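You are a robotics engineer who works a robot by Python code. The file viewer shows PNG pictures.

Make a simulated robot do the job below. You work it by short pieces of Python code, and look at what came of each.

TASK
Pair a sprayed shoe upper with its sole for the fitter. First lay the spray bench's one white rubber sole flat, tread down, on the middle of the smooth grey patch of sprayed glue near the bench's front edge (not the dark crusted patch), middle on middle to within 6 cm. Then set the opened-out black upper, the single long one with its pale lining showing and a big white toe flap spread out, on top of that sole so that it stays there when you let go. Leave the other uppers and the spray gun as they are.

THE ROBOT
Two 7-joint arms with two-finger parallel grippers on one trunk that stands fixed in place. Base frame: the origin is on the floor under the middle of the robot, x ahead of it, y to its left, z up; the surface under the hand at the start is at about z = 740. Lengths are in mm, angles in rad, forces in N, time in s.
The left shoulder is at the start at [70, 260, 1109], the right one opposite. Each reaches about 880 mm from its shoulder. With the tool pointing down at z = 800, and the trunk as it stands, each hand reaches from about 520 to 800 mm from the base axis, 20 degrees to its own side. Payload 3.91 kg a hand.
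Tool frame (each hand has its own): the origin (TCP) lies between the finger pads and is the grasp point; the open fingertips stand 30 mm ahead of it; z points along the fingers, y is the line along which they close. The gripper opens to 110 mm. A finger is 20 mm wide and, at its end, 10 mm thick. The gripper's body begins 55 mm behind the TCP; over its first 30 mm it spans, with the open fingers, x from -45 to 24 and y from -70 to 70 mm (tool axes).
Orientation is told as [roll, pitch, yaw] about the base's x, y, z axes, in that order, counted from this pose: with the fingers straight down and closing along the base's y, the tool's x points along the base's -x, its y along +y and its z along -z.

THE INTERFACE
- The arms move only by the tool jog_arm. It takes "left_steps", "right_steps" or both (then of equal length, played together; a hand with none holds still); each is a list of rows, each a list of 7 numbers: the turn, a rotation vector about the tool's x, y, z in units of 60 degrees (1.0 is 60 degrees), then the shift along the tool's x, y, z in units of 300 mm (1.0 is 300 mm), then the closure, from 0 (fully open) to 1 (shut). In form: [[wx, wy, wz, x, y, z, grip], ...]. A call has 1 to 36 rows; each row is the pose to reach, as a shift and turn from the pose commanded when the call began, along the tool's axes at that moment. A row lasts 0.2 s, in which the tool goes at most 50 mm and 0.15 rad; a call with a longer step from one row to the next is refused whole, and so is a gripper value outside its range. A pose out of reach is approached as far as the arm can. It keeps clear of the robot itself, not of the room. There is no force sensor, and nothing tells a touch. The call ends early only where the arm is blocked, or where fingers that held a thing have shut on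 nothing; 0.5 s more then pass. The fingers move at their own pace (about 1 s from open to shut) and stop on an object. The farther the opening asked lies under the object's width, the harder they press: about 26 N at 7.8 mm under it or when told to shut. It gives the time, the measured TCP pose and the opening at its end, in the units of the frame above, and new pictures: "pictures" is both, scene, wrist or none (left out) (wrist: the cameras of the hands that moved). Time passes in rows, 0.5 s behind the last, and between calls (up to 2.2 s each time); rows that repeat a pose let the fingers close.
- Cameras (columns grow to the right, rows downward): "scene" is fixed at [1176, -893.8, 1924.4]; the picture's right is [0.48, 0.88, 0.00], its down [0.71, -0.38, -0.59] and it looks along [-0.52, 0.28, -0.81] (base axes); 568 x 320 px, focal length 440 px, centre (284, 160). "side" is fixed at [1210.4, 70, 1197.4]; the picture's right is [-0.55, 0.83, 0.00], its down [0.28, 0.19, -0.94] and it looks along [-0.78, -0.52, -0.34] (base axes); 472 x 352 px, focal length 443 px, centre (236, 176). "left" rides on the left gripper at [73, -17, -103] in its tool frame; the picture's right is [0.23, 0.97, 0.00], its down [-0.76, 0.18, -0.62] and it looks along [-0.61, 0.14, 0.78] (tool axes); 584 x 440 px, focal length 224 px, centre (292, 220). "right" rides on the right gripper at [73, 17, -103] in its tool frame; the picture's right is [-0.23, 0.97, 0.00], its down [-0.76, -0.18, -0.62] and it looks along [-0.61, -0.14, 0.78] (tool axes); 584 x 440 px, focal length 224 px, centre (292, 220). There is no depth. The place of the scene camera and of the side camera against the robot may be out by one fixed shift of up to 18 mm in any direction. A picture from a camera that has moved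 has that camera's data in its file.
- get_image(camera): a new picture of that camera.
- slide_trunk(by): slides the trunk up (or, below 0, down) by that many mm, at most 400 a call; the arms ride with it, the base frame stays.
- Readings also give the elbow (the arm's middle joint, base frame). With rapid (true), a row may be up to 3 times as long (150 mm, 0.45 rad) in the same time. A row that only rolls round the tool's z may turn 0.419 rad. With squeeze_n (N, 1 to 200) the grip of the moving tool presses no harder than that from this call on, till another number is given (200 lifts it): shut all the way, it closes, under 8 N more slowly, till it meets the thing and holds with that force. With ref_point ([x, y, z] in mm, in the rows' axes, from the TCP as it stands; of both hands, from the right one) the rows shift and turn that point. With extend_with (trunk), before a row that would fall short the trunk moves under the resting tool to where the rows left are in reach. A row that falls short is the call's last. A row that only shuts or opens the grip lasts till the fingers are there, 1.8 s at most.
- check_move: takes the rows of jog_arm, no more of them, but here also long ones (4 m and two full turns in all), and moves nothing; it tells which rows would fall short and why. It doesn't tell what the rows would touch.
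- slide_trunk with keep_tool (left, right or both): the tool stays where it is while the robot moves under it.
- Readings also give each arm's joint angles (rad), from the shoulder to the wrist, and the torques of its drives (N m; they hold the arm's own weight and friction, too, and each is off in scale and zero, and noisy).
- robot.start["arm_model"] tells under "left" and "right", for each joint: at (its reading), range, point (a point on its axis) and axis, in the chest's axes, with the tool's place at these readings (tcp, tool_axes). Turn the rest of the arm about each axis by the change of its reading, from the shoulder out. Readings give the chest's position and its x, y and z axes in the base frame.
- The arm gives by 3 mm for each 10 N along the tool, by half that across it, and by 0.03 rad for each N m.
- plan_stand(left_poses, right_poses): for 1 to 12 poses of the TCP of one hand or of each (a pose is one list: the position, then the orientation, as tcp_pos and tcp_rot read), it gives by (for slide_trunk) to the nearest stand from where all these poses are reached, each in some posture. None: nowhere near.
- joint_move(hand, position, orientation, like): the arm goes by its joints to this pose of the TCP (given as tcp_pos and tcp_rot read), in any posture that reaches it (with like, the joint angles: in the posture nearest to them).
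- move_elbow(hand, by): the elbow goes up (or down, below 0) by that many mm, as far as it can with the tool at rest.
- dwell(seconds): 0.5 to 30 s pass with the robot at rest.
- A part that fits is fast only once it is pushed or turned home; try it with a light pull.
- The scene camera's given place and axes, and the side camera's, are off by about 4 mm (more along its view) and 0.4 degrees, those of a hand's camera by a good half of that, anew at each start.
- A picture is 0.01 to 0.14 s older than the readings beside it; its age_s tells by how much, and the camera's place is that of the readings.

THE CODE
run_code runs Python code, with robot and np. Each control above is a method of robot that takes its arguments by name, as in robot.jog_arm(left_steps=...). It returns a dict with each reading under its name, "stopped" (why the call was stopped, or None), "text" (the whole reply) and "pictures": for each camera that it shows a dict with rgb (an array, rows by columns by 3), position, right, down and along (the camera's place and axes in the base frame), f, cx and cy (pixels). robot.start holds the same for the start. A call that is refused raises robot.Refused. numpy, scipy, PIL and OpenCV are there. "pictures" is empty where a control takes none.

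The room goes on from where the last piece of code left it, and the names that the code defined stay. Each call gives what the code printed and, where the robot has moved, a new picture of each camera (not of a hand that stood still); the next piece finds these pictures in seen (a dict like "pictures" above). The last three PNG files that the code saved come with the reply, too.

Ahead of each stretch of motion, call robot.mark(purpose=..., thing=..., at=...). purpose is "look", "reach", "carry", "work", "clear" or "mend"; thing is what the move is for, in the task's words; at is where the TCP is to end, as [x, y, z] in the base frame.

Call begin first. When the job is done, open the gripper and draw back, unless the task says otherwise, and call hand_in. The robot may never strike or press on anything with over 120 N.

Request:
begin()

```text
The code runs in /workdir/runs/start0.
time_s: 0.0
left_tcp_pos: [452.0, -65.0, 1087.5]
left_tcp_rot: [-0.002, 0.0, 0.001]
left_opening: 110.1
left_joint angles: [2.41, -0.183, -1.946, 1.478, -1.084, 0.869, -2.99]
left_joint torques: [18.07, 7.48, 4.52, -6.69, 0.1, -0.07, -0.06]
left_elbow: [323.3, 163.1, 1375.7]
right_tcp_pos: [452.0, -469.1, 1087.3]
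right_tcp_rot: [0.002, -0.001, -0.001]
right_opening: 109.8
right_joint angles: [-0.349, 2.445, 0.321, 1.773, -1.185, 0.747, 2.231]
right_joint torques: [10.23, 11.68, 5.29, -3.27, 0.02, 0.07, -0.14]
right_elbow: [200.6, -493.3, 1379.3]
trunk travel left (down, up): [-619.0, 321.0]
chest position: [1.5, 0.3, 1109.4]
chest axes: [[1.0, 0.0, -0.0001], [0.0, 1.0, 0.0002], [0.0001, -0.0002, 1.0]]
at 0 s; pictures: scene, right, left, side
```

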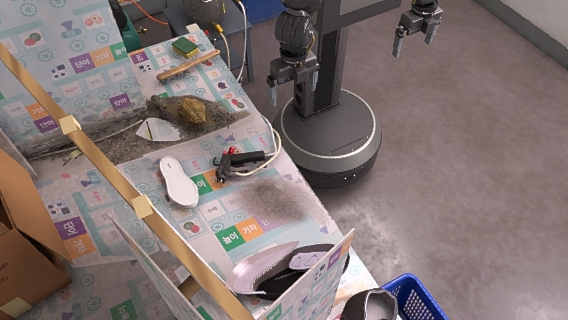

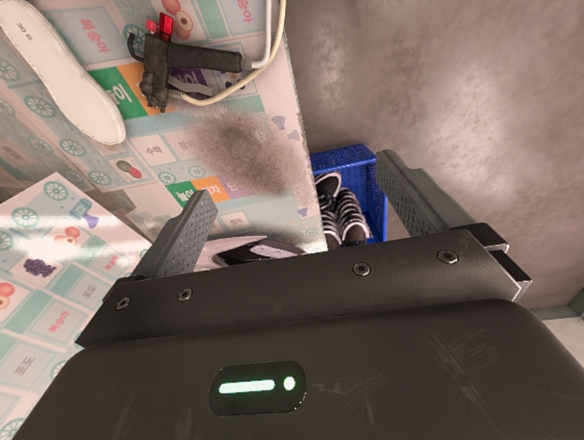

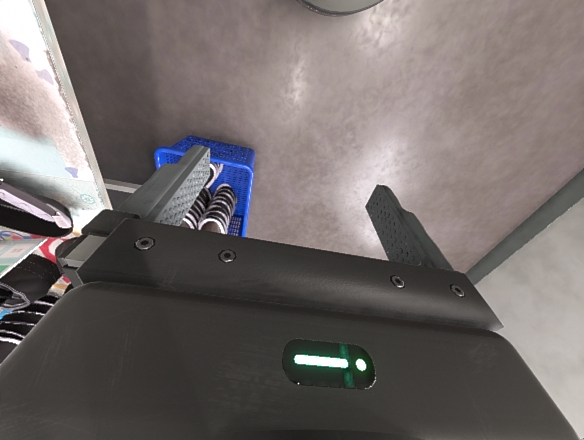

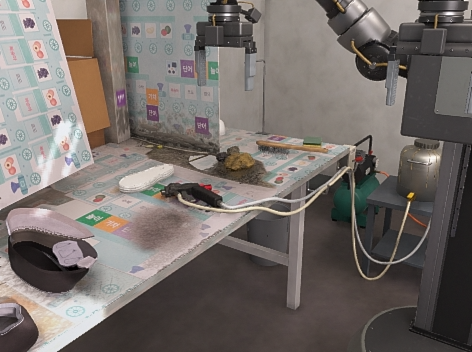

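```python
from PIL import Image
import json
st=robot.start
print(st.keys())
P=st['pictures']
for k,p in P.items():
    print(k,{a:(np.round(b,4).tolist() if a!='rgb' else b.shape) for a,b in p.items()})
print(st['arm_model'])
def crop(p,box,s,name):
    im=Image.fromarray(p['rgb'] if isinstance(p,dict) else p).crop(box)
    im=im.resize((int(im.width*s),int(im.height*s)),Image.BICUBIC); im.save(name)
crop(P['scene'],(120,110,420,320),4,'a.png')
crop(P['side'],(0,130,260,352),4.5,'b.png')
crop(P['right'],(0,0,400,300),3,'c.png')
```

```text
dict_keys(['stopped', 'text', 'time_s', 'left_tcp_pos', 'left_tcp_rot', 'left_opening', 'left_joint angles', 'left_joint torques', 'left_elbow', 'right_tcp_pos', 'right_tcp_rot', 'right_opening', 'right_joint angles', 'right_joint torques', 'right_elbow', 'trunk travel left (down, up)', 'chest position', 'chest axes', 'pictures', 'arm_model'])
scene {'position': [1176.0, -893.8, 1924.4], 'right': [0.4759, 0.8795, 0.0], 'down': [0.7095, -0.3839, -0.5909], 'along': [-0.5197, 0.2812, -0.8067], 'f': 439.6, 'cx': 284.0, 'cy': 160.0, 'age_s': 0.03, 'rgb': (320, 568, 3)}
right {'position': [378.9, -453.0, 1193.1], 'right': [0.2263, 0.9741, -0.0016], 'down': [0.7625, -0.1762, 0.6225], 'along': [0.6061, -0.1421, -0.7825], 'f': 224.3, 'cx': 292.0, 'cy': 220.0, 'age_s': 0.03, 'rgb': (440, 584, 3)}
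left {'position': [380.4, -83.0, 1189.8], 'right': [-0.2267, 0.9739, 0.0016], 'down': [0.7631, 0.1765, 0.6217], 'along': [0.6053, 0.1422, -0.7832], 'f': 224.3, 'cx': 292.0, 'cy': 220.0, 'age_s': 0.035, 'rgb': (440, 584, 3)}
side {'position': [1210.4, 70.0, 1197.4], 'right': [-0.5529, 0.8332, 0.0], 'down': [0.2833, 0.188, -0.9404], 'along': [-0.7836, -0.52, -0.34], 'f': 442.7, 'cx': 236.0, 'cy': 176.0, 'age_s': 0.026, 'rgb': (352, 472, 3)}
{'left': {'at': [2.411, -0.18396, -1.94674, 1.47882, -1.08315, 0.869, -2.98923], 'range': [[-1.15192, 2.96706], [-0.40143, 2.56563], [-2.56563, 2.56563], [0.03491, 2.51327], [-1.46608, 1.46608], [-2.00713, 2.00713], [-3.00197, 3.00197]], 'point': [[69.8, 188.1, 0.0], [69.8, 260.4, 0.0], [144.3, 239.7, 83.2], [323.0, 162.9, 265.6], [393.8, -55.4, 219.0], [452.3, -64.4, 169.0], [452.2, -64.3, 114.0]], 'axis': [[0.0, -1.0, 0.0002], [-0.7449, 0.0002, 0.6672], [-0.6559, 0.1828, -0.7323], [0.7377, 0.3609, -0.5706], [-0.6385, 0.098, -0.7634], [0.1517, 0.9884, 0.0001], [0.0005, -0.0001, 1.0]], 'slides': [False, False, False, False, False, False, False], 'tcp': [452.2, -64.3, -21.0], 'tool_axes': [[-1.0, 0.0, 0.0005], [0.0, 1.0, 0.0001], [-0.0005, 0.0001, -1.0]]}, 'right': {'at': [-0.34854, 2.44521, 0.32079, 1.77273, -1.18508, 0.747, 2.23053], 'range': [[-1.15192, 2.96706], [-0.40143, 2.56563], [-2.56563, 2.56563], [0.03491, 2.51327], [-1.46608, 1.46608], [-2.00713, 2.00713], [-3.00197, 3.00197]], 'point': [[69.8, -187.5, 0.1], [69.8, -259.9, 0.1], [99.6, -332.7, 82.0], [198.8, -495.0, 268.9], [419.0, -428.1, 226.0], [451.3, -469.8, 169.1], [451.3, -469.8, 114.1]], 'axis': [[0.0, -1.0, 0.0002], [-0.9399, 0.0001, 0.3414], [0.2619, -0.6412, 0.7213], [-0.0886, 0.7282, 0.6796], [0.4494, -0.5796, 0.6797], [0.7903, 0.6128, 0.0], [0.0002, -0.0003, -1.0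]], 'slides': [False, False, False, False, False, False, False], 'tcp': [451.3, -469.8, -20.9], 'tool_axes': [[-1.0, 0.0002, -0.0002], [0.0002, 1.0, -0.0003], [0.0002, -0.0003, -1.0]]}}
at 0 s; pictures: a.png, b.png, c.png
```

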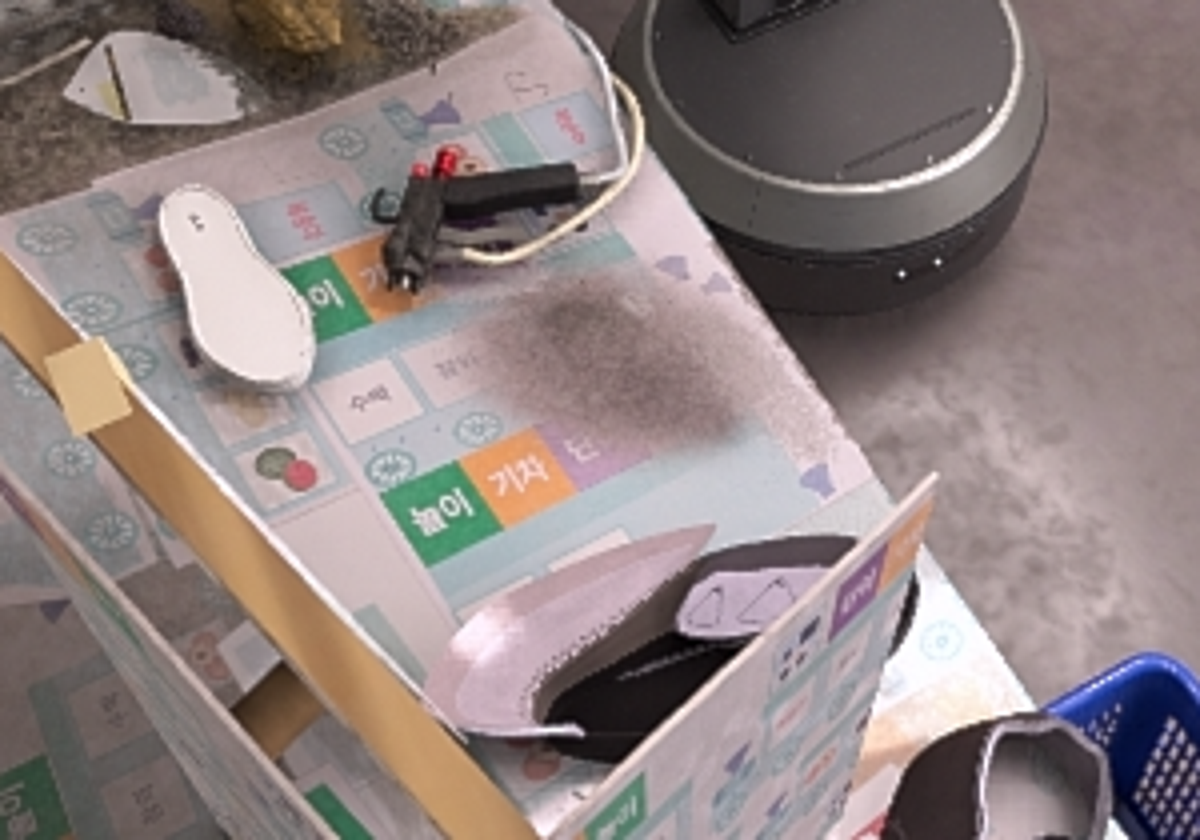

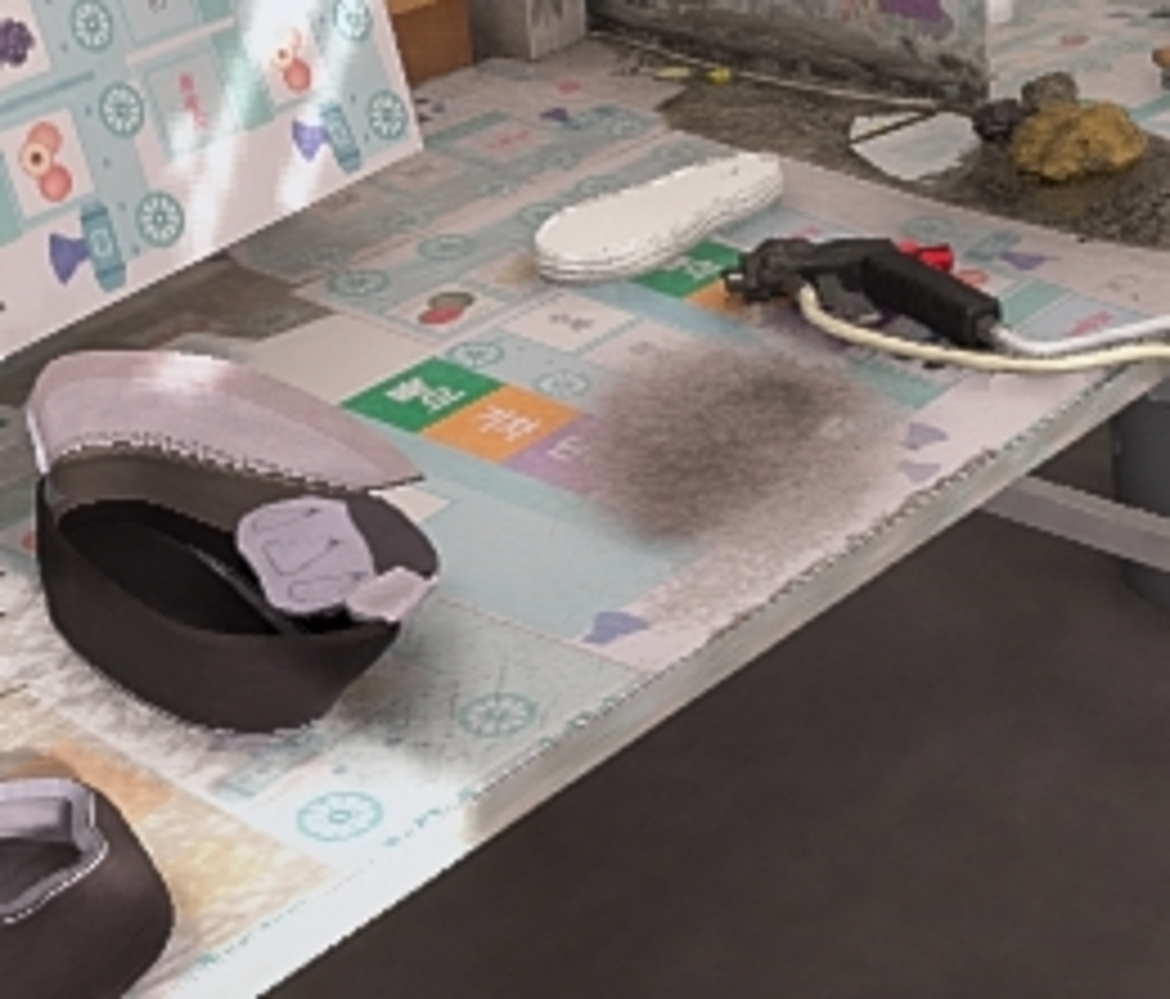

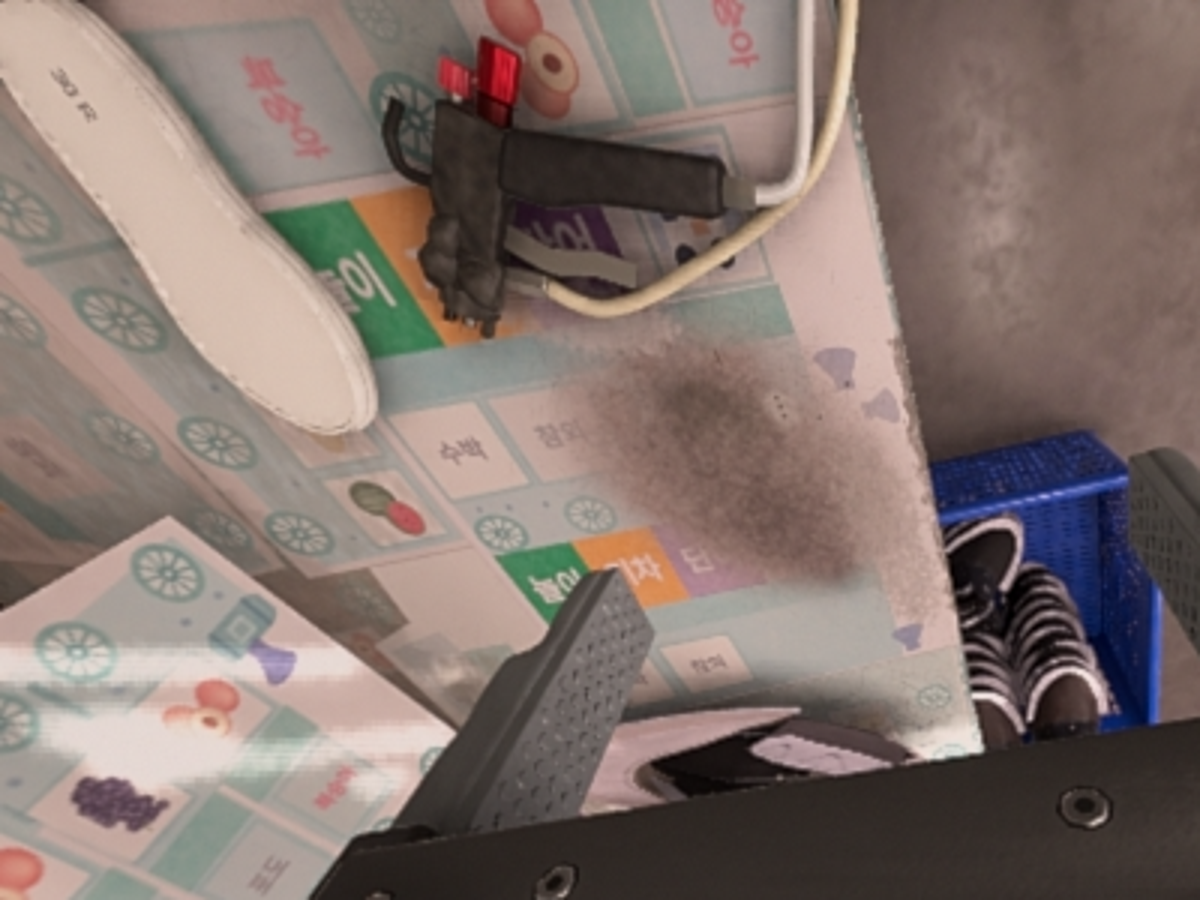

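```python
import cv2
from PIL import ImageDraw
from scipy.spatial.transform import Rotation as Rot
def ray(p,u,v):
    d=np.array(p['along'])+np.array(p['right'])*(u-p['cx'])/p['f']+np.array(p['down'])*(v-p['cy'])/p['f']
    return np.array(p['position'],float),d/np.linalg.norm(d)
def onz(p,u,v,z):
    o,d=ray(p,u,v); return o+d*(z-o[2])/d[2]
def proj(p,X):
    X=np.asarray(X,float)-np.array(p['position']); z=X@np.array(p['along'])
    return np.stack([p['cx']+p['f']*(X@np.array(p['right']))/z,p['cy']+p['f']*(X@np.array(p['down']))/z],-1)
def tri(*obs):
    A=np.zeros((3,3));b=np.zeros(3);R=[]
    for p,u,v in obs:
        o,d=ray(p,u,v);M=np.eye(3)-np.outer(d,d);A+=M;b+=M@o;R.append((o,M))
    X=np.linalg.solve(A,b)
    return np.round(X,1),[round(float(np.linalg.norm(M@(X-o))),1) for o,M in R]
def ortho(p,z,x0,x1,y0,y1,s=1.5,name=None):
    # picture right = +y, down = +x
    xs=np.arange(x0,x1,1/s);ys=np.arange(y0,y1,1/s)
    X,Y=np.meshgrid(xs,ys,indexing='ij')
    uv=proj(p,np.stack([X,Y,np.full_like(X,z)],-1)).astype(np.float32)-0.5
    im=Image.fromarray(cv2.remap(p['rgb'],uv[...,0],uv[...,1],cv2.INTER_CUBIC))
    d=ImageDraw.Draw(im)
    for x in range(int(np.ceil(x0/50)*50),x1,50):
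        for y in range(int(np.ceil(y0/50)*50),y1,50):
            a,b=(y-y0)*s,(x-x0)*s
            d.line([a-3,b,a+3,b],fill=(255,0,0));d.line([a,b-3,a,b+3],fill=(255,0,0))
            if x%100==0 and y%100==0:d.text((a+3,b+2),f"{x},{y}",fill=(0,0,255))
    if name: im.save(name)
    return im
S,D,Rr,L=P['scene'],P['side'],P['right'],P['left']
a=lambda u,v:(S,120+u/4,110+v/4)
b=lambda u,v:(D,u/4.5,130+v/4.5)
c=lambda u,v:(Rr,u/3,v/3)
print('green corner',tri(a(380,497),b(342,406),c(497,559)))
print('green/orange',tri(a(460,461),b(417,433)),tri(a(460,461),c(572,543)))
print('green2',tri(a(380,497),b(435,359),c(497,559)))
print('blue thing',tri(a(818,481),b(615,628),c(908,635)))
print('melon',tri(a(299,475),b(440,316),c(406,518)))
print('board corner bottom',tri(b(423,150),c(168,517)))
print('flap tip',tri(a(716,525),b(427,480),c(800,710)))
print('flap end',tri(a(583,731),b(47,470)))
ortho(S,740,200,1100,-1000,-200,1.2,'a.png');ortho(Rr,740,200,1100,-1000,-200,1.2,'b.png');ortho(D,740,200,1100,-1000,-200,1.2,'c.png')
```

```text
green corner (array([ 575.7, -803.3,  730.1]), [25.0, 27.3, 4.2])
green/orange (array([ 582.2, -736.4,  735.9]), [25.8, 25.8]) (array([ 563.1, -727.7,  750.7]), [0.7, 0.7])
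green2 (array([ 559.6, -789.2,  743.6]), [3.1, 7.3, 6.5])
blue thing (array([ 702.8, -499.4,  743.4]), [1.8, 4.7, 4.8])
melon (array([ 515. , -835.8,  743. ]), [3.3, 6.1, 5.8])
board corner bottom (array([ 459.8, -905.3,  819. ]), [7.0, 7.0])
flap tip (array([ 718. , -594.5,  793.4]), [3.1, 5.7, 5.4])
flap end (array([ 799.6, -744.8,  786.1]), [0.7, 0.7])
at 0 s; pictures: a.png, b.png, c.png
```

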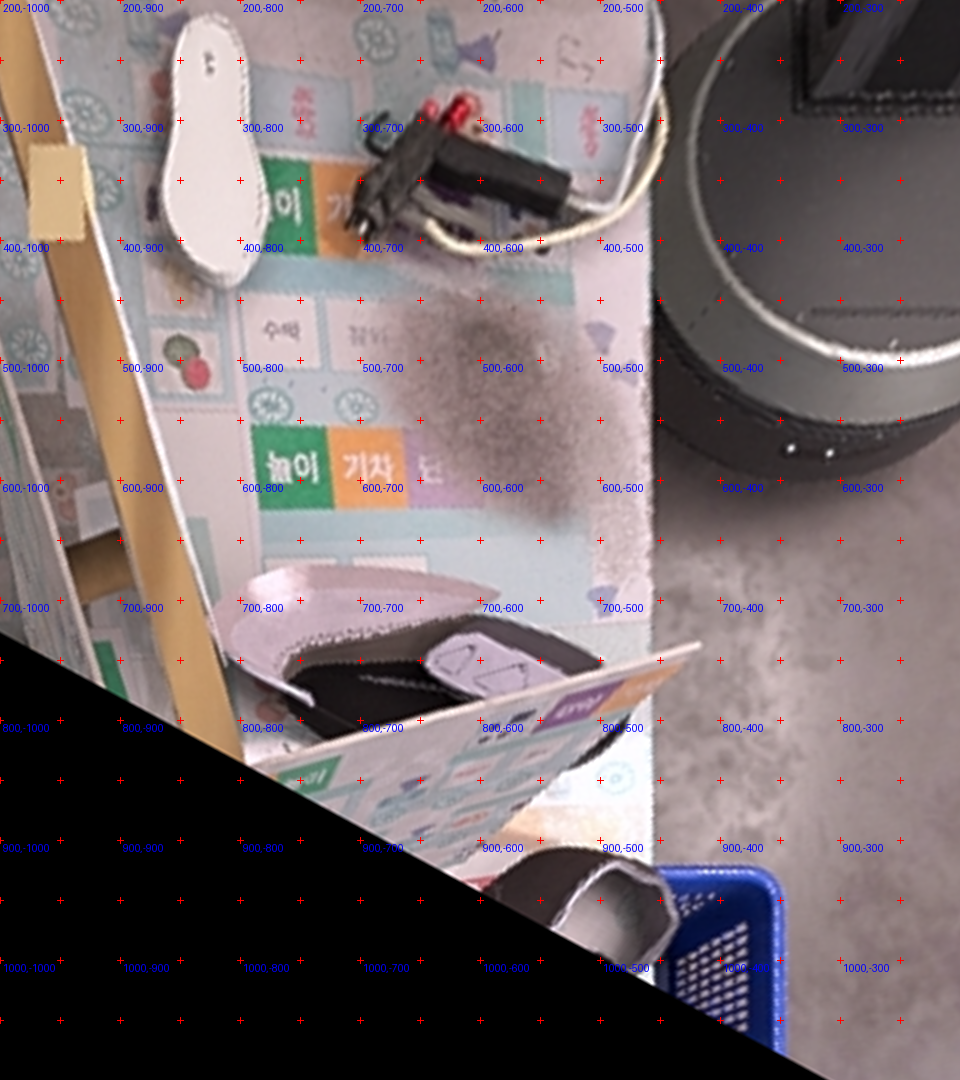

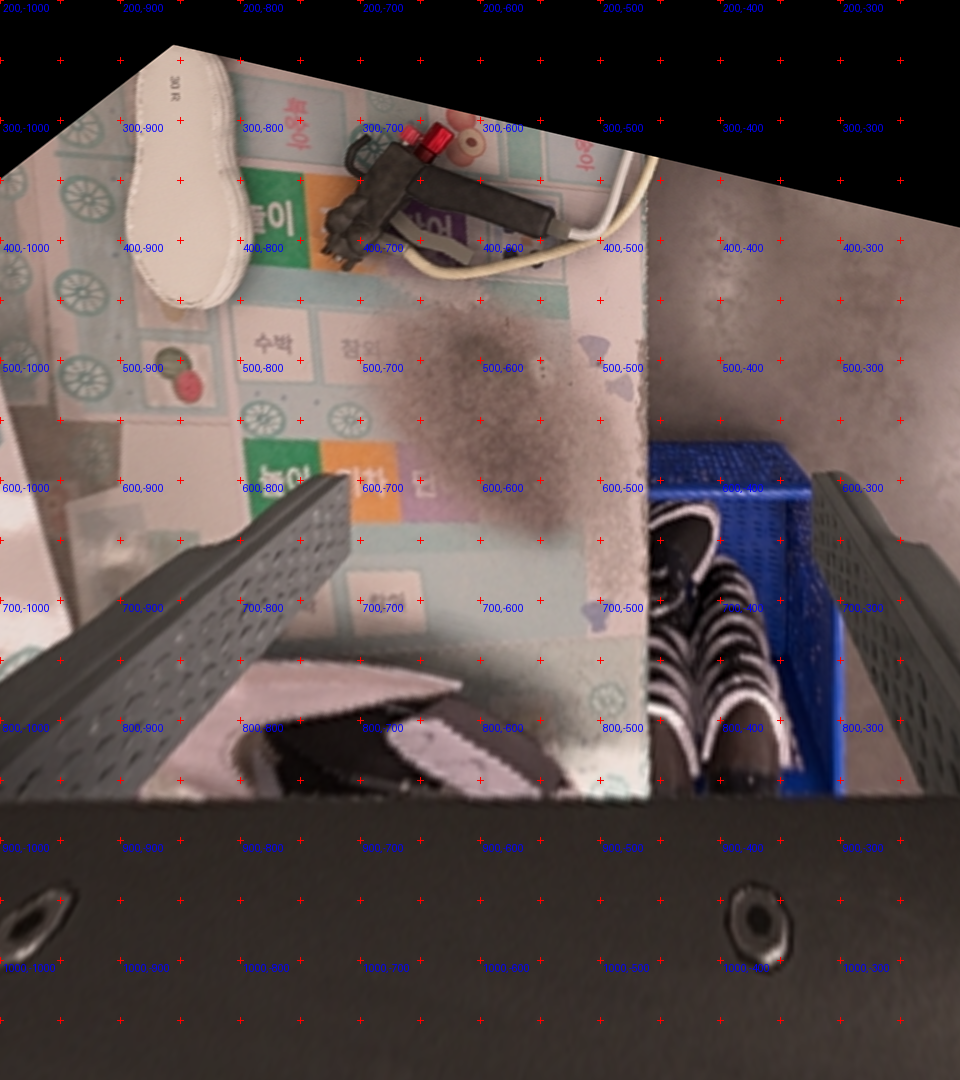

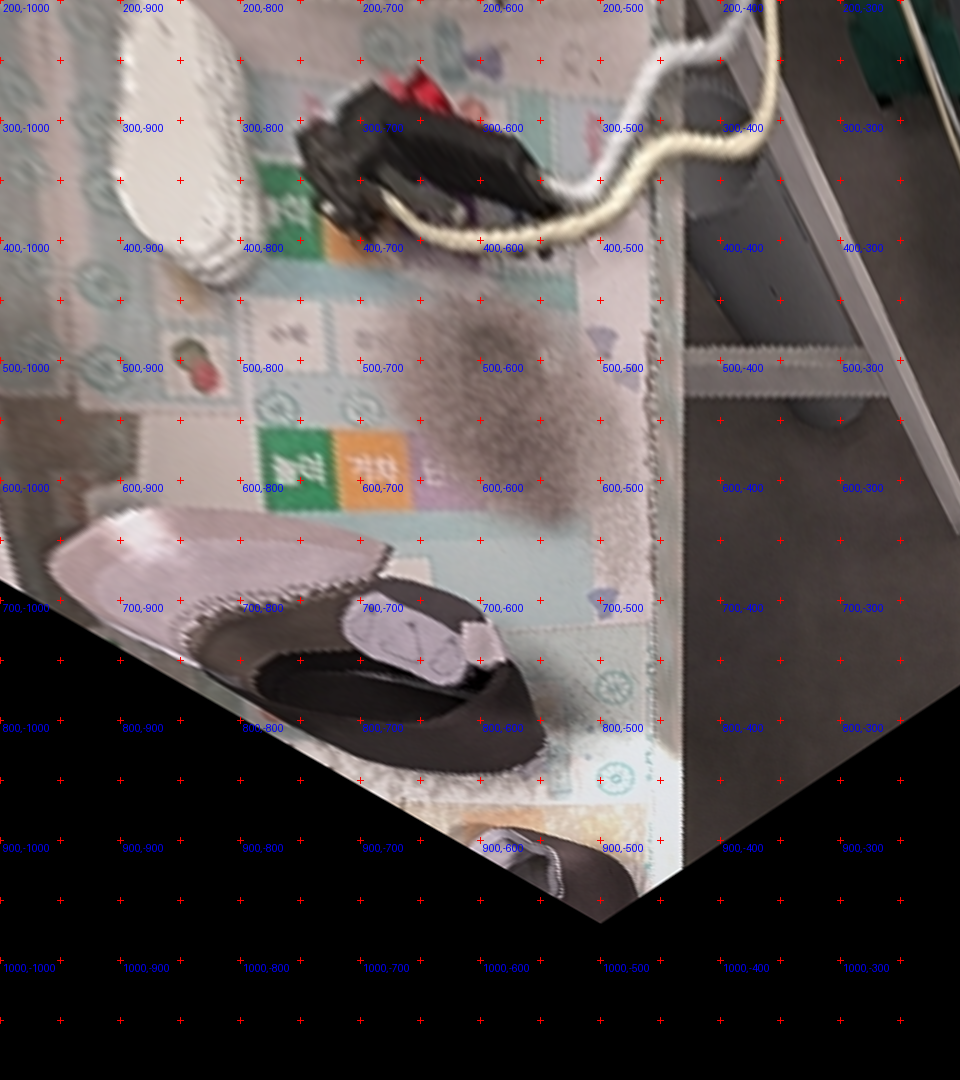

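```python
crop(S,(0,0,568,320),2.6,'a.png')
crop(D,(0,0,472,352),3,'b.png')
crop(L,(0,0,200,400),3,'c.png')
```

```text
at 0 s; pictures: a.png, b.png, c.png
```

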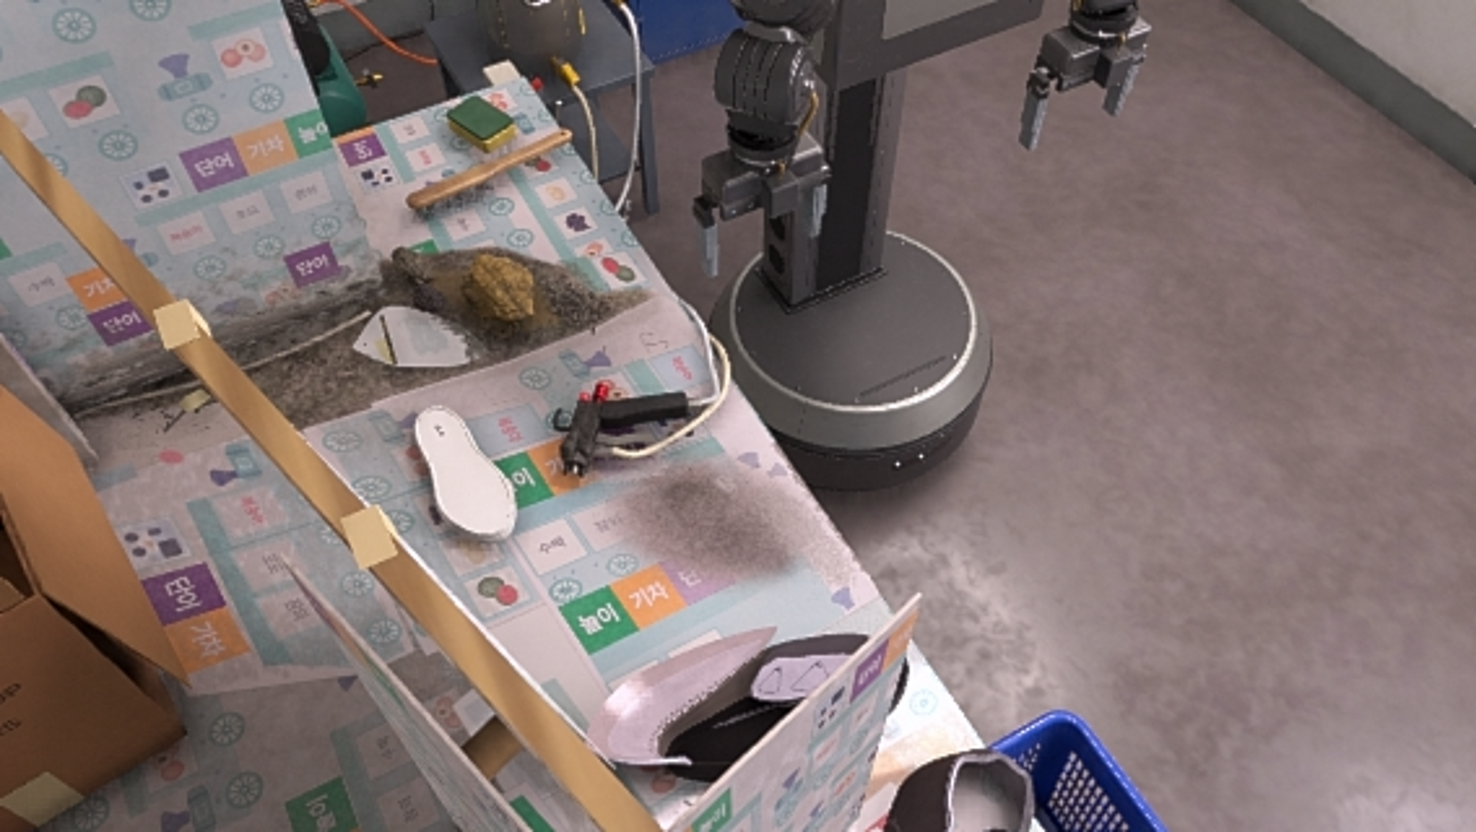

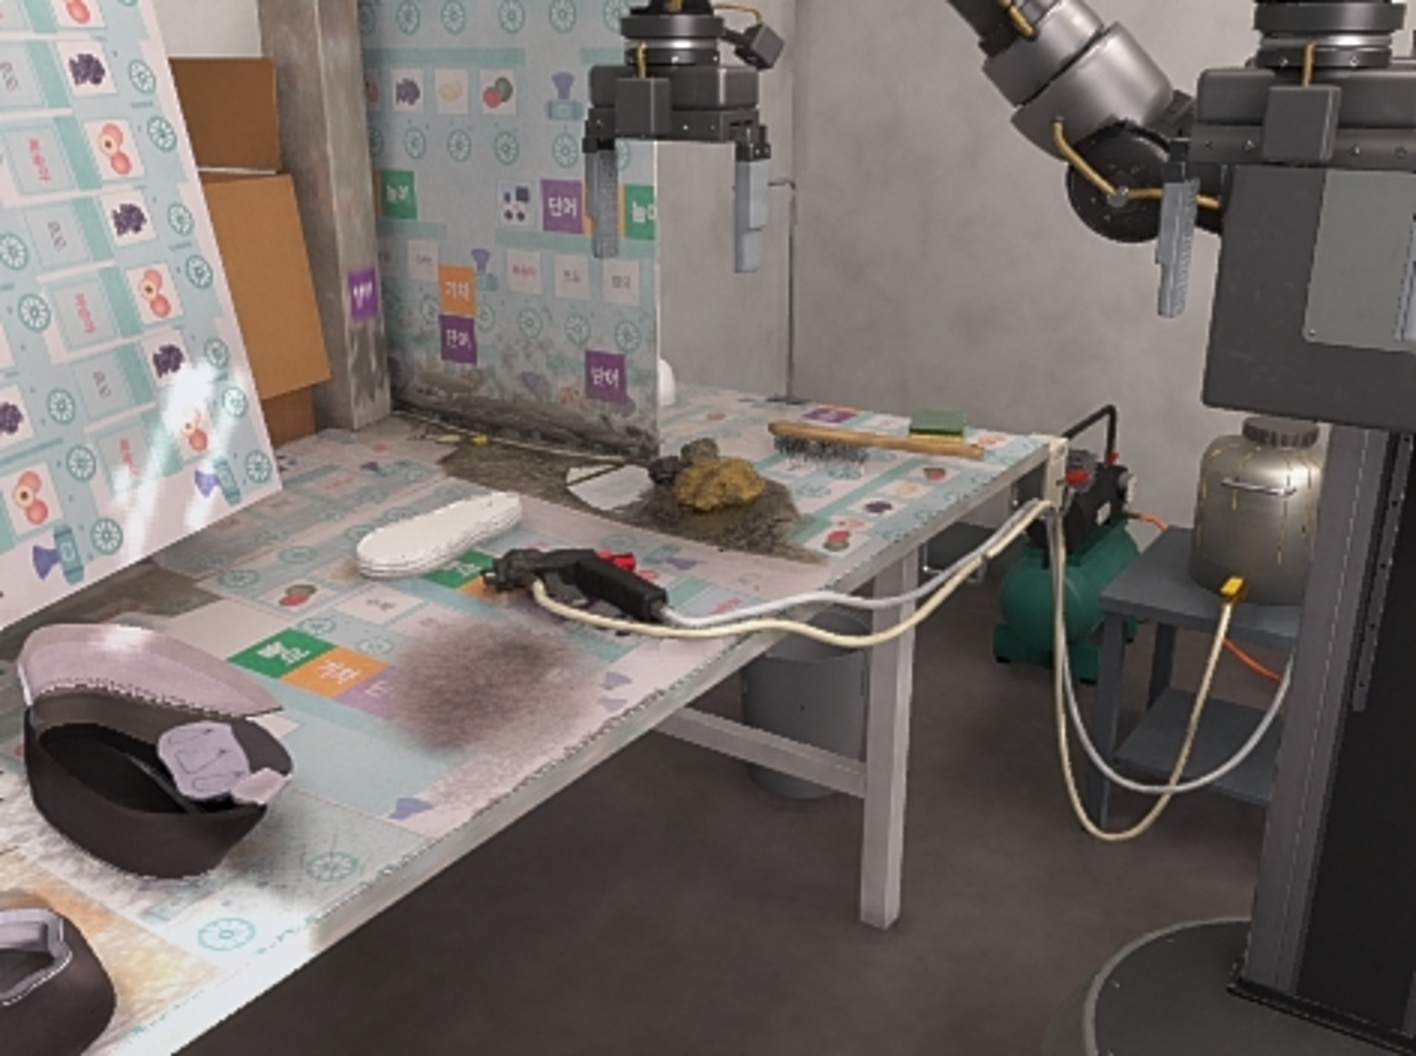

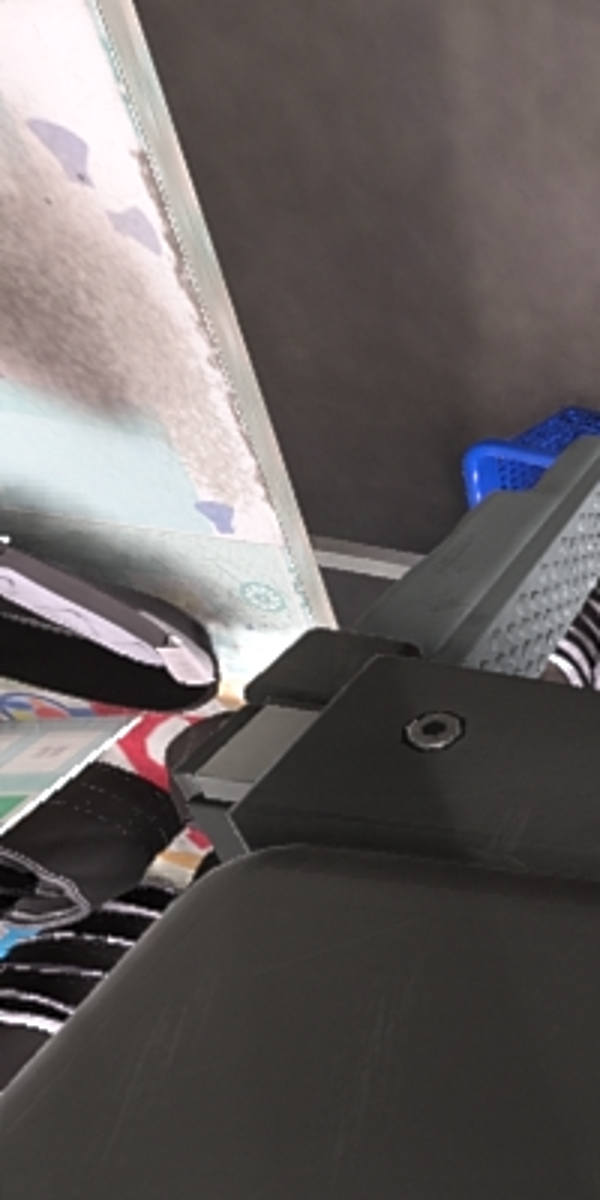

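```python
a2=lambda u,v:(S,u/2.6,v/2.6)
b2=lambda u,v:(D,u/3,v/3)
l2=lambda u,v:(L,u/3,v/3)
print('hang corner',tri(a2(288,563),b2(282,490),c(168,517)),tri(a2(288,563),b2(282,490)))
print('blue',tri(c(908,635),l2(216,515)),tri(c(836,366),l2(62,148)),tri(c(881,405),l2(136,229)))
print('side board foot',onz(L,140/3,716/3,740))
for x in (900,920,940,960):
    o,d=ray(*a2(919,596)); print(x,o+d*(x-o[0])/d[0])
for z in (1250,1300,1350):
    print(z,[onz(*a2(*q),z).round() for q in [(640,830),(372,535),(180,323),(0,130)]])
print('far board foot',onz(*b2(658,457),740),onz(*a2(385,285),740))
# align via ortho patches
def og(p,z,x0,x1,y0,y1):
    xs=np.arange(x0,x1,1.);ys=np.arange(y0,y1,1.)
    X,Y=np.meshgrid(xs,ys,indexing='ij')
    uv=proj(p,np.stack([X,Y,np.full_like(X,z)],-1)).astype(np.float32)-0.5
    return cv2.remap(p['rgb'],uv[...,0],uv[...,1],cv2.INTER_CUBIC)
def match(p,q,x,y,z=740,r=30,m=25):
    t=og(p,z,x-r,x+r,y-r,y+r);I=og(q,z,x-r-m,x+r+m,y-r-m,y+r+m)
    R=cv2.matchTemplate(I,t,cv2.TM_CCOEFF_NORMED);i,j=np.unravel_index(R.argmax(),R.shape)
    return int(i-m),int(j-m),round(float(R.max()),2)
for xy in [(512,-850),(520,-770),(560,-700),(495,-505),(712,-503),(300,-750),(600,-670)]:
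    print(xy,match(Rr,S,*xy),match(Rr,D,*xy))
for xy in [(495,-505),(712,-503)]: print(match(Rr,L,*xy))
```

```text
hang corner (array([ 425.1, -994.8,  790.6]), [54.8, 32.2, 56.1]) (array([  353.7, -1043.7,   755.5]), [6.0, 6.0])
blue (array([ 709.5, -503.3,  737.2]), [1.9, 1.9]) (array([ 490.1, -506.4,  735. ]), [1.6, 1.6]) (array([ 521.7, -483.6,  735. ]), [0.6, 0.6])
side board foot [ 942.80413686 -640.23389229  740.        ]
900 [ 900.         -595.45137318 1178.13098267]
920 [ 920.         -617.07083889 1232.2084477 ]
940 [ 940.         -638.6903046  1286.28591272]
960 [ 960.         -660.30977032 1340.36337774]
1250 [array([ 975., -850., 1250.]), array([ 711., -925., 1250.]), array([ 456., -998., 1250.]), array([  148., -1089.,  1250.])]
1300 [array([ 990., -853., 1300.]), array([ 746., -923., 1300.]), array([ 509., -990., 1300.]), array([  224., -1075.,  1300.])]
1350 [array([1005., -856., 1350.]), array([ 780., -921., 1350.]), array([ 563., -983., 1350.]), array([  300., -1060.,  1350.])]
far board foot [ -17.74173297 -816.32887509  740.        ] [ -23.13238356 -808.43420937  740.        ]
(512, -850) (-10, 7, 0.98) (-8, 14, 0.95)
(520, -770) (-11, 6, 0.96) (-8, 12, 0.92)
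(560, -700) (-11, 6, 0.98) (-9, 10, 0.97)
(495, -505) (-11, 5, 0.98) (-7, 7, 0.98)
(712, -503) (-12, 5, 0.97) (-11, 5, 0.96)
(300, -750) (-9, 6, 0.89) (25, 11, 0.42)
(600, -670) (-12, 6, 0.98) (-9, 9, 0.97)
(25, 4, 0.64)
(-7, 4, 0.96)
at 0 s; pictures: none, as the robot has not moved
```

```python
def fix(p,k):
    p=dict(p); p['position']=np.array(p['position'])+({'scene':[10.5,-6,0],'side':[9,-9,0]}.get(k,[0,0,0])); return p
S=fix(P['scene'],'scene');D=fix(P['side'],'side')
print('hang corner',tri(b2(282,490),c(168,517)),tri(a2(288,563),c(168,517)),tri(a2(288,563),b2(282,490)),onz(*c(168,517),740),onz(*b2(282,490),740),onz(*a2(288,563),740))
print('text',tri(a(196,222),c(73,94)))
for z,n in ((760,'a.png'),):
    ims=[ortho(p,z,200,480,-910,-750,3) for p in (S,Rr,D)]
    W=Image.new('RGB',(sum(i.width for i in ims),ims[0].height))
    for k,i in enumerate(ims):W.paste(i,(k*i.width,0))
    W.save(n)
crop(D,(0,195,120,305),9,'b.png')
crop(S,(215,230,365,310),9,'c.png')
```

```text
hang corner (array([ 463. , -917.9,  813.7]), [3.0, 3.0]) (array([  443.7, -1016.8,   786.2]), [50.5, 50.5]) (array([  365.1, -1049.6,   756.8]), [5.9, 5.9]) [  481.09843083 -1013.51174818   740.        ] [  321.87925831 -1096.96739849   740.        ] [  359.97516016 -1053.7770373    740.        ]
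text (array([ 278.8, -834. ,  762.5]), [0.8, 0.8])
at 0 s; pictures: a.png, b.png, c.png
```

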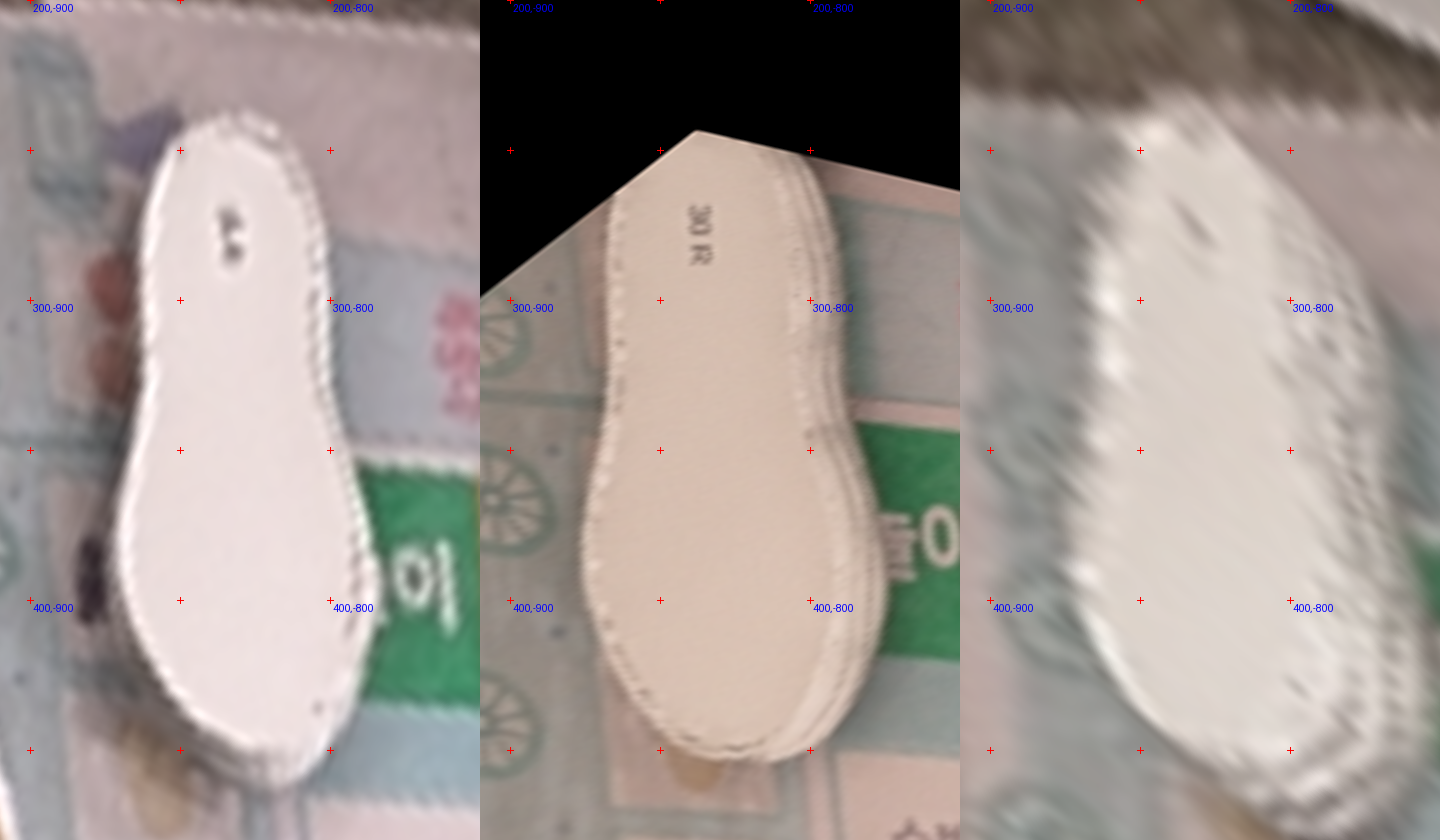

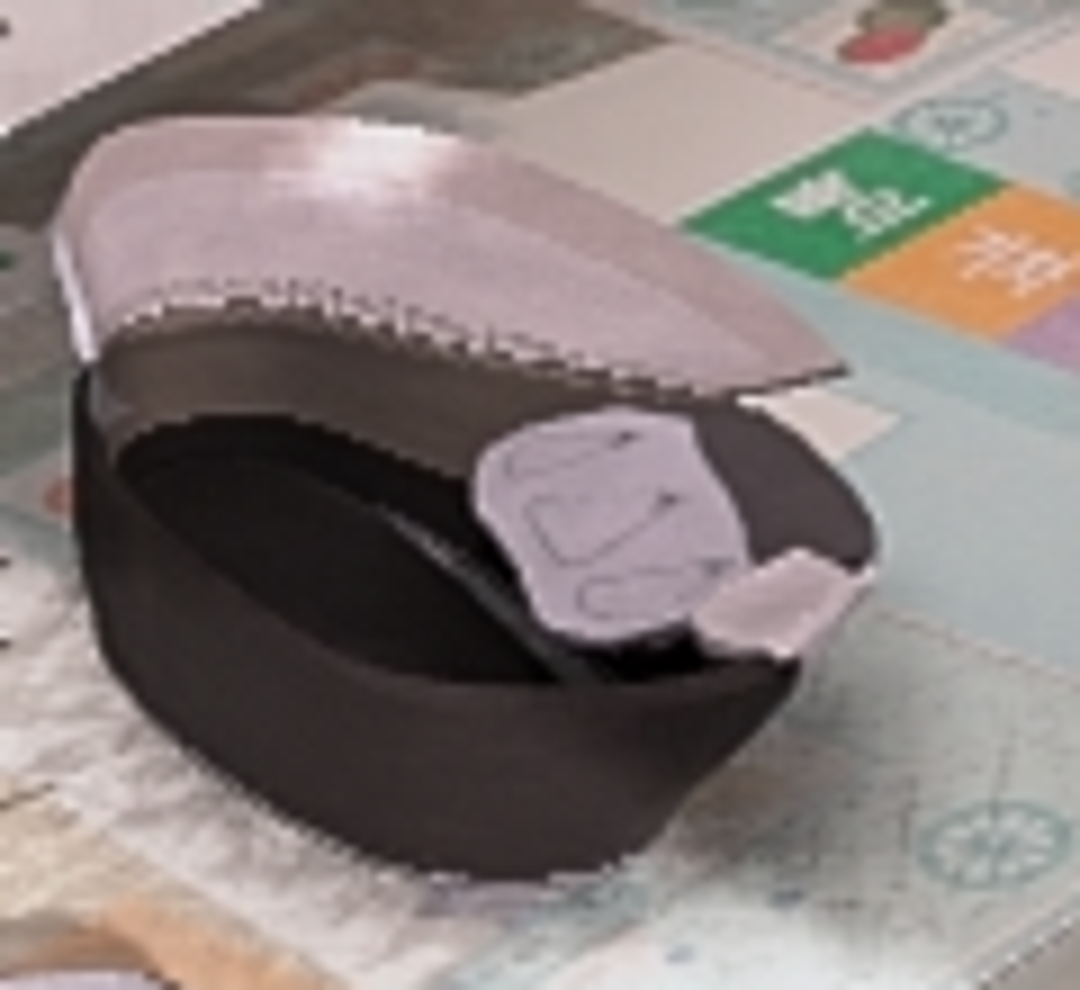

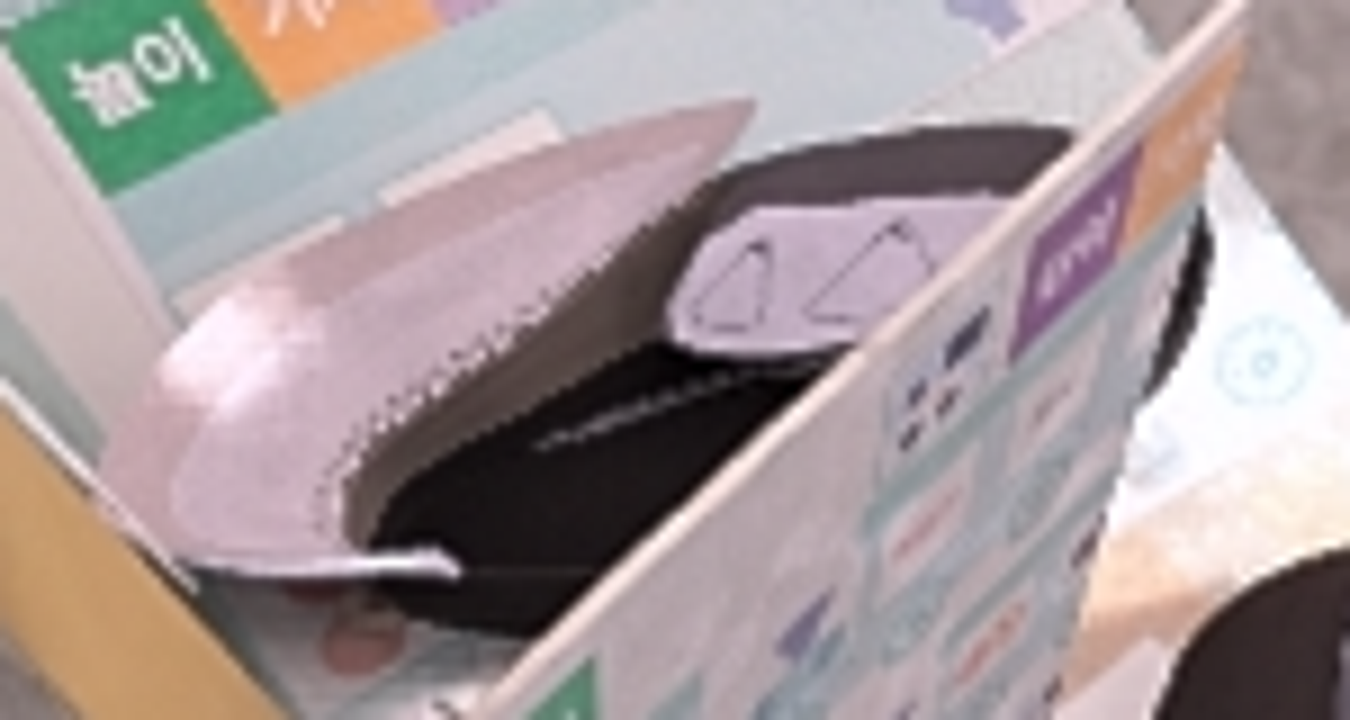

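```python
from scipy.optimize import least_squares, minimize
AM=st['arm_model']['right']
def fk(q,chest=np.array([1.5,0.3,1109.4]),M=AM):
    R=np.eye(3);t=np.zeros(3);pts=[]
    for i in range(7):
        p=np.array(M['point'][i]);ax=np.array(M['axis'][i]);ax=ax/np.linalg.norm(ax)
        pts.append(R@p+t+chest)
        Ri=Rot.from_rotvec(ax*(q[i]-M['at'][i])).as_matrix()
        t=R@(p-Ri@p)+t;R=R@Ri
    return R@np.array(M['tcp'])+t+chest,R@np.array(M['tool_axes']).T,np.array(pts)
rg=np.array(AM['range'])
best=0
for k in range(10):
    r=minimize(lambda q:-np.linalg.norm(fk(q)[2][5]-fk(q)[2][1]),np.random.uniform(rg[:,0],rg[:,1]),bounds=rg)
    if -r.fun>best:best=-r.fun;qb=r.x
print(best,qb)
a3=lambda u,v:(S,215+u/9,230+v/9)
b3=lambda u,v:(D,u/9,195+v/9)
print('flap tip',tri(a3(755,100),b3(848,372),c(800,710)))
print('flap root',tri(a3(712,178),b3(735,396)))
print('flap end',tri(a3(460,572),b3(90,360)))
print('mark1',tri(a3(760,245),b3(630,437)),'mark2',tri(a3(898,228),b3(672,498)))
print('tab',tri(b3(795,655),l2(212,680)),tri(b3(693,625),l2(178,682)),tri(b3(800,550),l2(160,645)),tri(b3(870,575),l2(185,645)))
print('floor edge D',[onz(*b3(*q),740).round() for q in [(100,660),(200,760),(320,845),(420,878),(540,880),(630,860),(670,815)]])
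print('floor inner S',[onz(*a3(*q),743).round() for q in [(372,540),(400,485),(500,425),(660,345)]])
print('floor inner D',[onz(*b3(*q),743).round() for q in [(118,465),(160,425),(250,412),(350,435),(470,480)]])
for z in (780,790):
  print('rim D',[onz(*b3(*q),z).round() for q in [(90,370),(115,470),(200,570),(320,660),(450,688),(620,685),(795,665),(875,540),(830,460),(735,396),(500,340),(250,300)]])
  print('rim S',[onz(*a3(*q),z).round() for q in [(590,572),(460,572),(345,510),(400,425),(560,305),(712,178),(850,135),(1070,128),(1210,230),(1190,340),(1150,400)]])
for pose in ([328,-832,773,0,0,0],[540,-570,773,0,0,-1.57],[745,-580,780,0,0,-1.57],[745,-580,780,0,0,0]):
    print(pose,robot.plan_stand(right_poses=[pose])['text'])
```

```text
690.8691017509425 [-1.07123238e+00  1.81206291e-01  2.89007762e-01  1.81808593e-01
  5.29014491e-04 -8.18400291e-01 -2.72028462e+00]
flap tip (array([ 726.1, -600.2,  790.7]), [2.5, 0.1, 2.5])
flap root (array([ 738. , -625. ,  782.6]), [0.5, 0.5])
flap end (array([ 811.9, -750.8,  786.7]), [1.4, 1.4])
mark1 (array([ 765.7, -623.6,  785.5]), [0.3, 0.3]) mark2 (array([ 783.4, -585.2,  791.2]), [0.1, 0.1])
tab (array([ 817.6, -501.7,  798.3]), [2.1, 2.1]) (array([ 822.8, -524.6,  800.2]), [1.5, 1.5]) (array([ 791.9, -530.4,  797.1]), [4.0, 4.0]) (array([ 789. , -513.8,  795.7]), [3.8, 3.8])
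floor edge D [array([ 841., -710.,  740.]), array([ 851., -657.,  740.]), array([ 856., -609.,  740.]), array([ 852., -583.,  740.]), array([ 839., -563.,  740.]), array([ 825., -554.,  740.]), array([ 811., -560.,  740.])]
floor inner S [array([ 777., -765.,  743.]), array([ 766., -749.,  743.]), array([ 764., -714.,  743.]), array([ 765., -658.,  743.])]
floor inner D [array([ 793., -782.,  743.]), array([ 776., -792.,  743.]), array([ 761., -780.,  743.]), array([ 754., -750.,  743.]), array([ 752., -708.,  743.])]
rim D [array([ 806., -760.,  780.]), array([ 829., -712.,  780.]), array([ 843., -658.,  780.]), array([ 850., -607.,  780.]), array([ 842., -577.,  780.]), array([ 824., -551.,  780.]), array([ 800., -528.,  780.]), array([ 759., -554.,  780.]), array([ 742., -589.,  780.]), array([ 734., -629.,  780.]), array([ 746., -696.,  780.]), array([ 766., -762.,  780.])]
rim S [array([ 829., -717.,  780.]), array([ 811., -750.,  780.]), array([ 778., -772.,  780.]), array([ 763., -746.,  780.]), array([ 752., -686.,  780.]), array([ 737., -625.,  780.]), array([ 745., -579.,  780.]), array([ 776., -517.,  780.]), array([ 826., -498.,  780.]), array([ 853., -523.,  780.]), array([ 863., -544.,  780.])]
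rim D [array([ 816., -740.,  790.]), array([ 839., -694.,  790.]), array([ 852., -641.,  790.]), array([ 859., -591.,  790.]), array([ 851., -562.,  790.]), array([ 833., -536.,  790.]), array([ 810., -514.,  790.]), array([ 770., -539.,  790.]), array([ 753., -573.,  790.]), array([ 746., -613.,  790.]), array([ 758., -678.,  790.]), array([ 777., -742.,  790.])]
rim S [array([ 832., -718.,  790.]), array([ 814., -752.,  790.]), array([ 782., -773.,  790.]), array([ 766., -747.,  790.]), array([ 756., -688.,  790.]), array([ 741., -627.,  790.]), array([ 749., -582.,  790.]), array([ 780., -521.,  790.]), array([ 829., -501.,  790.]), array([ 856., -526.,  790.]), array([ 866., -547.,  790.])]
[328, -832, 773, 0, 0, 0] by: -100.0
[540, -570, 773, 0, 0, -1.57] by: -100.0
[745, -580, 780, 0, 0, -1.57] by: None
[745, -580, 780, 0, 0, 0] by: None
at 0 s; pictures: scene, side
```

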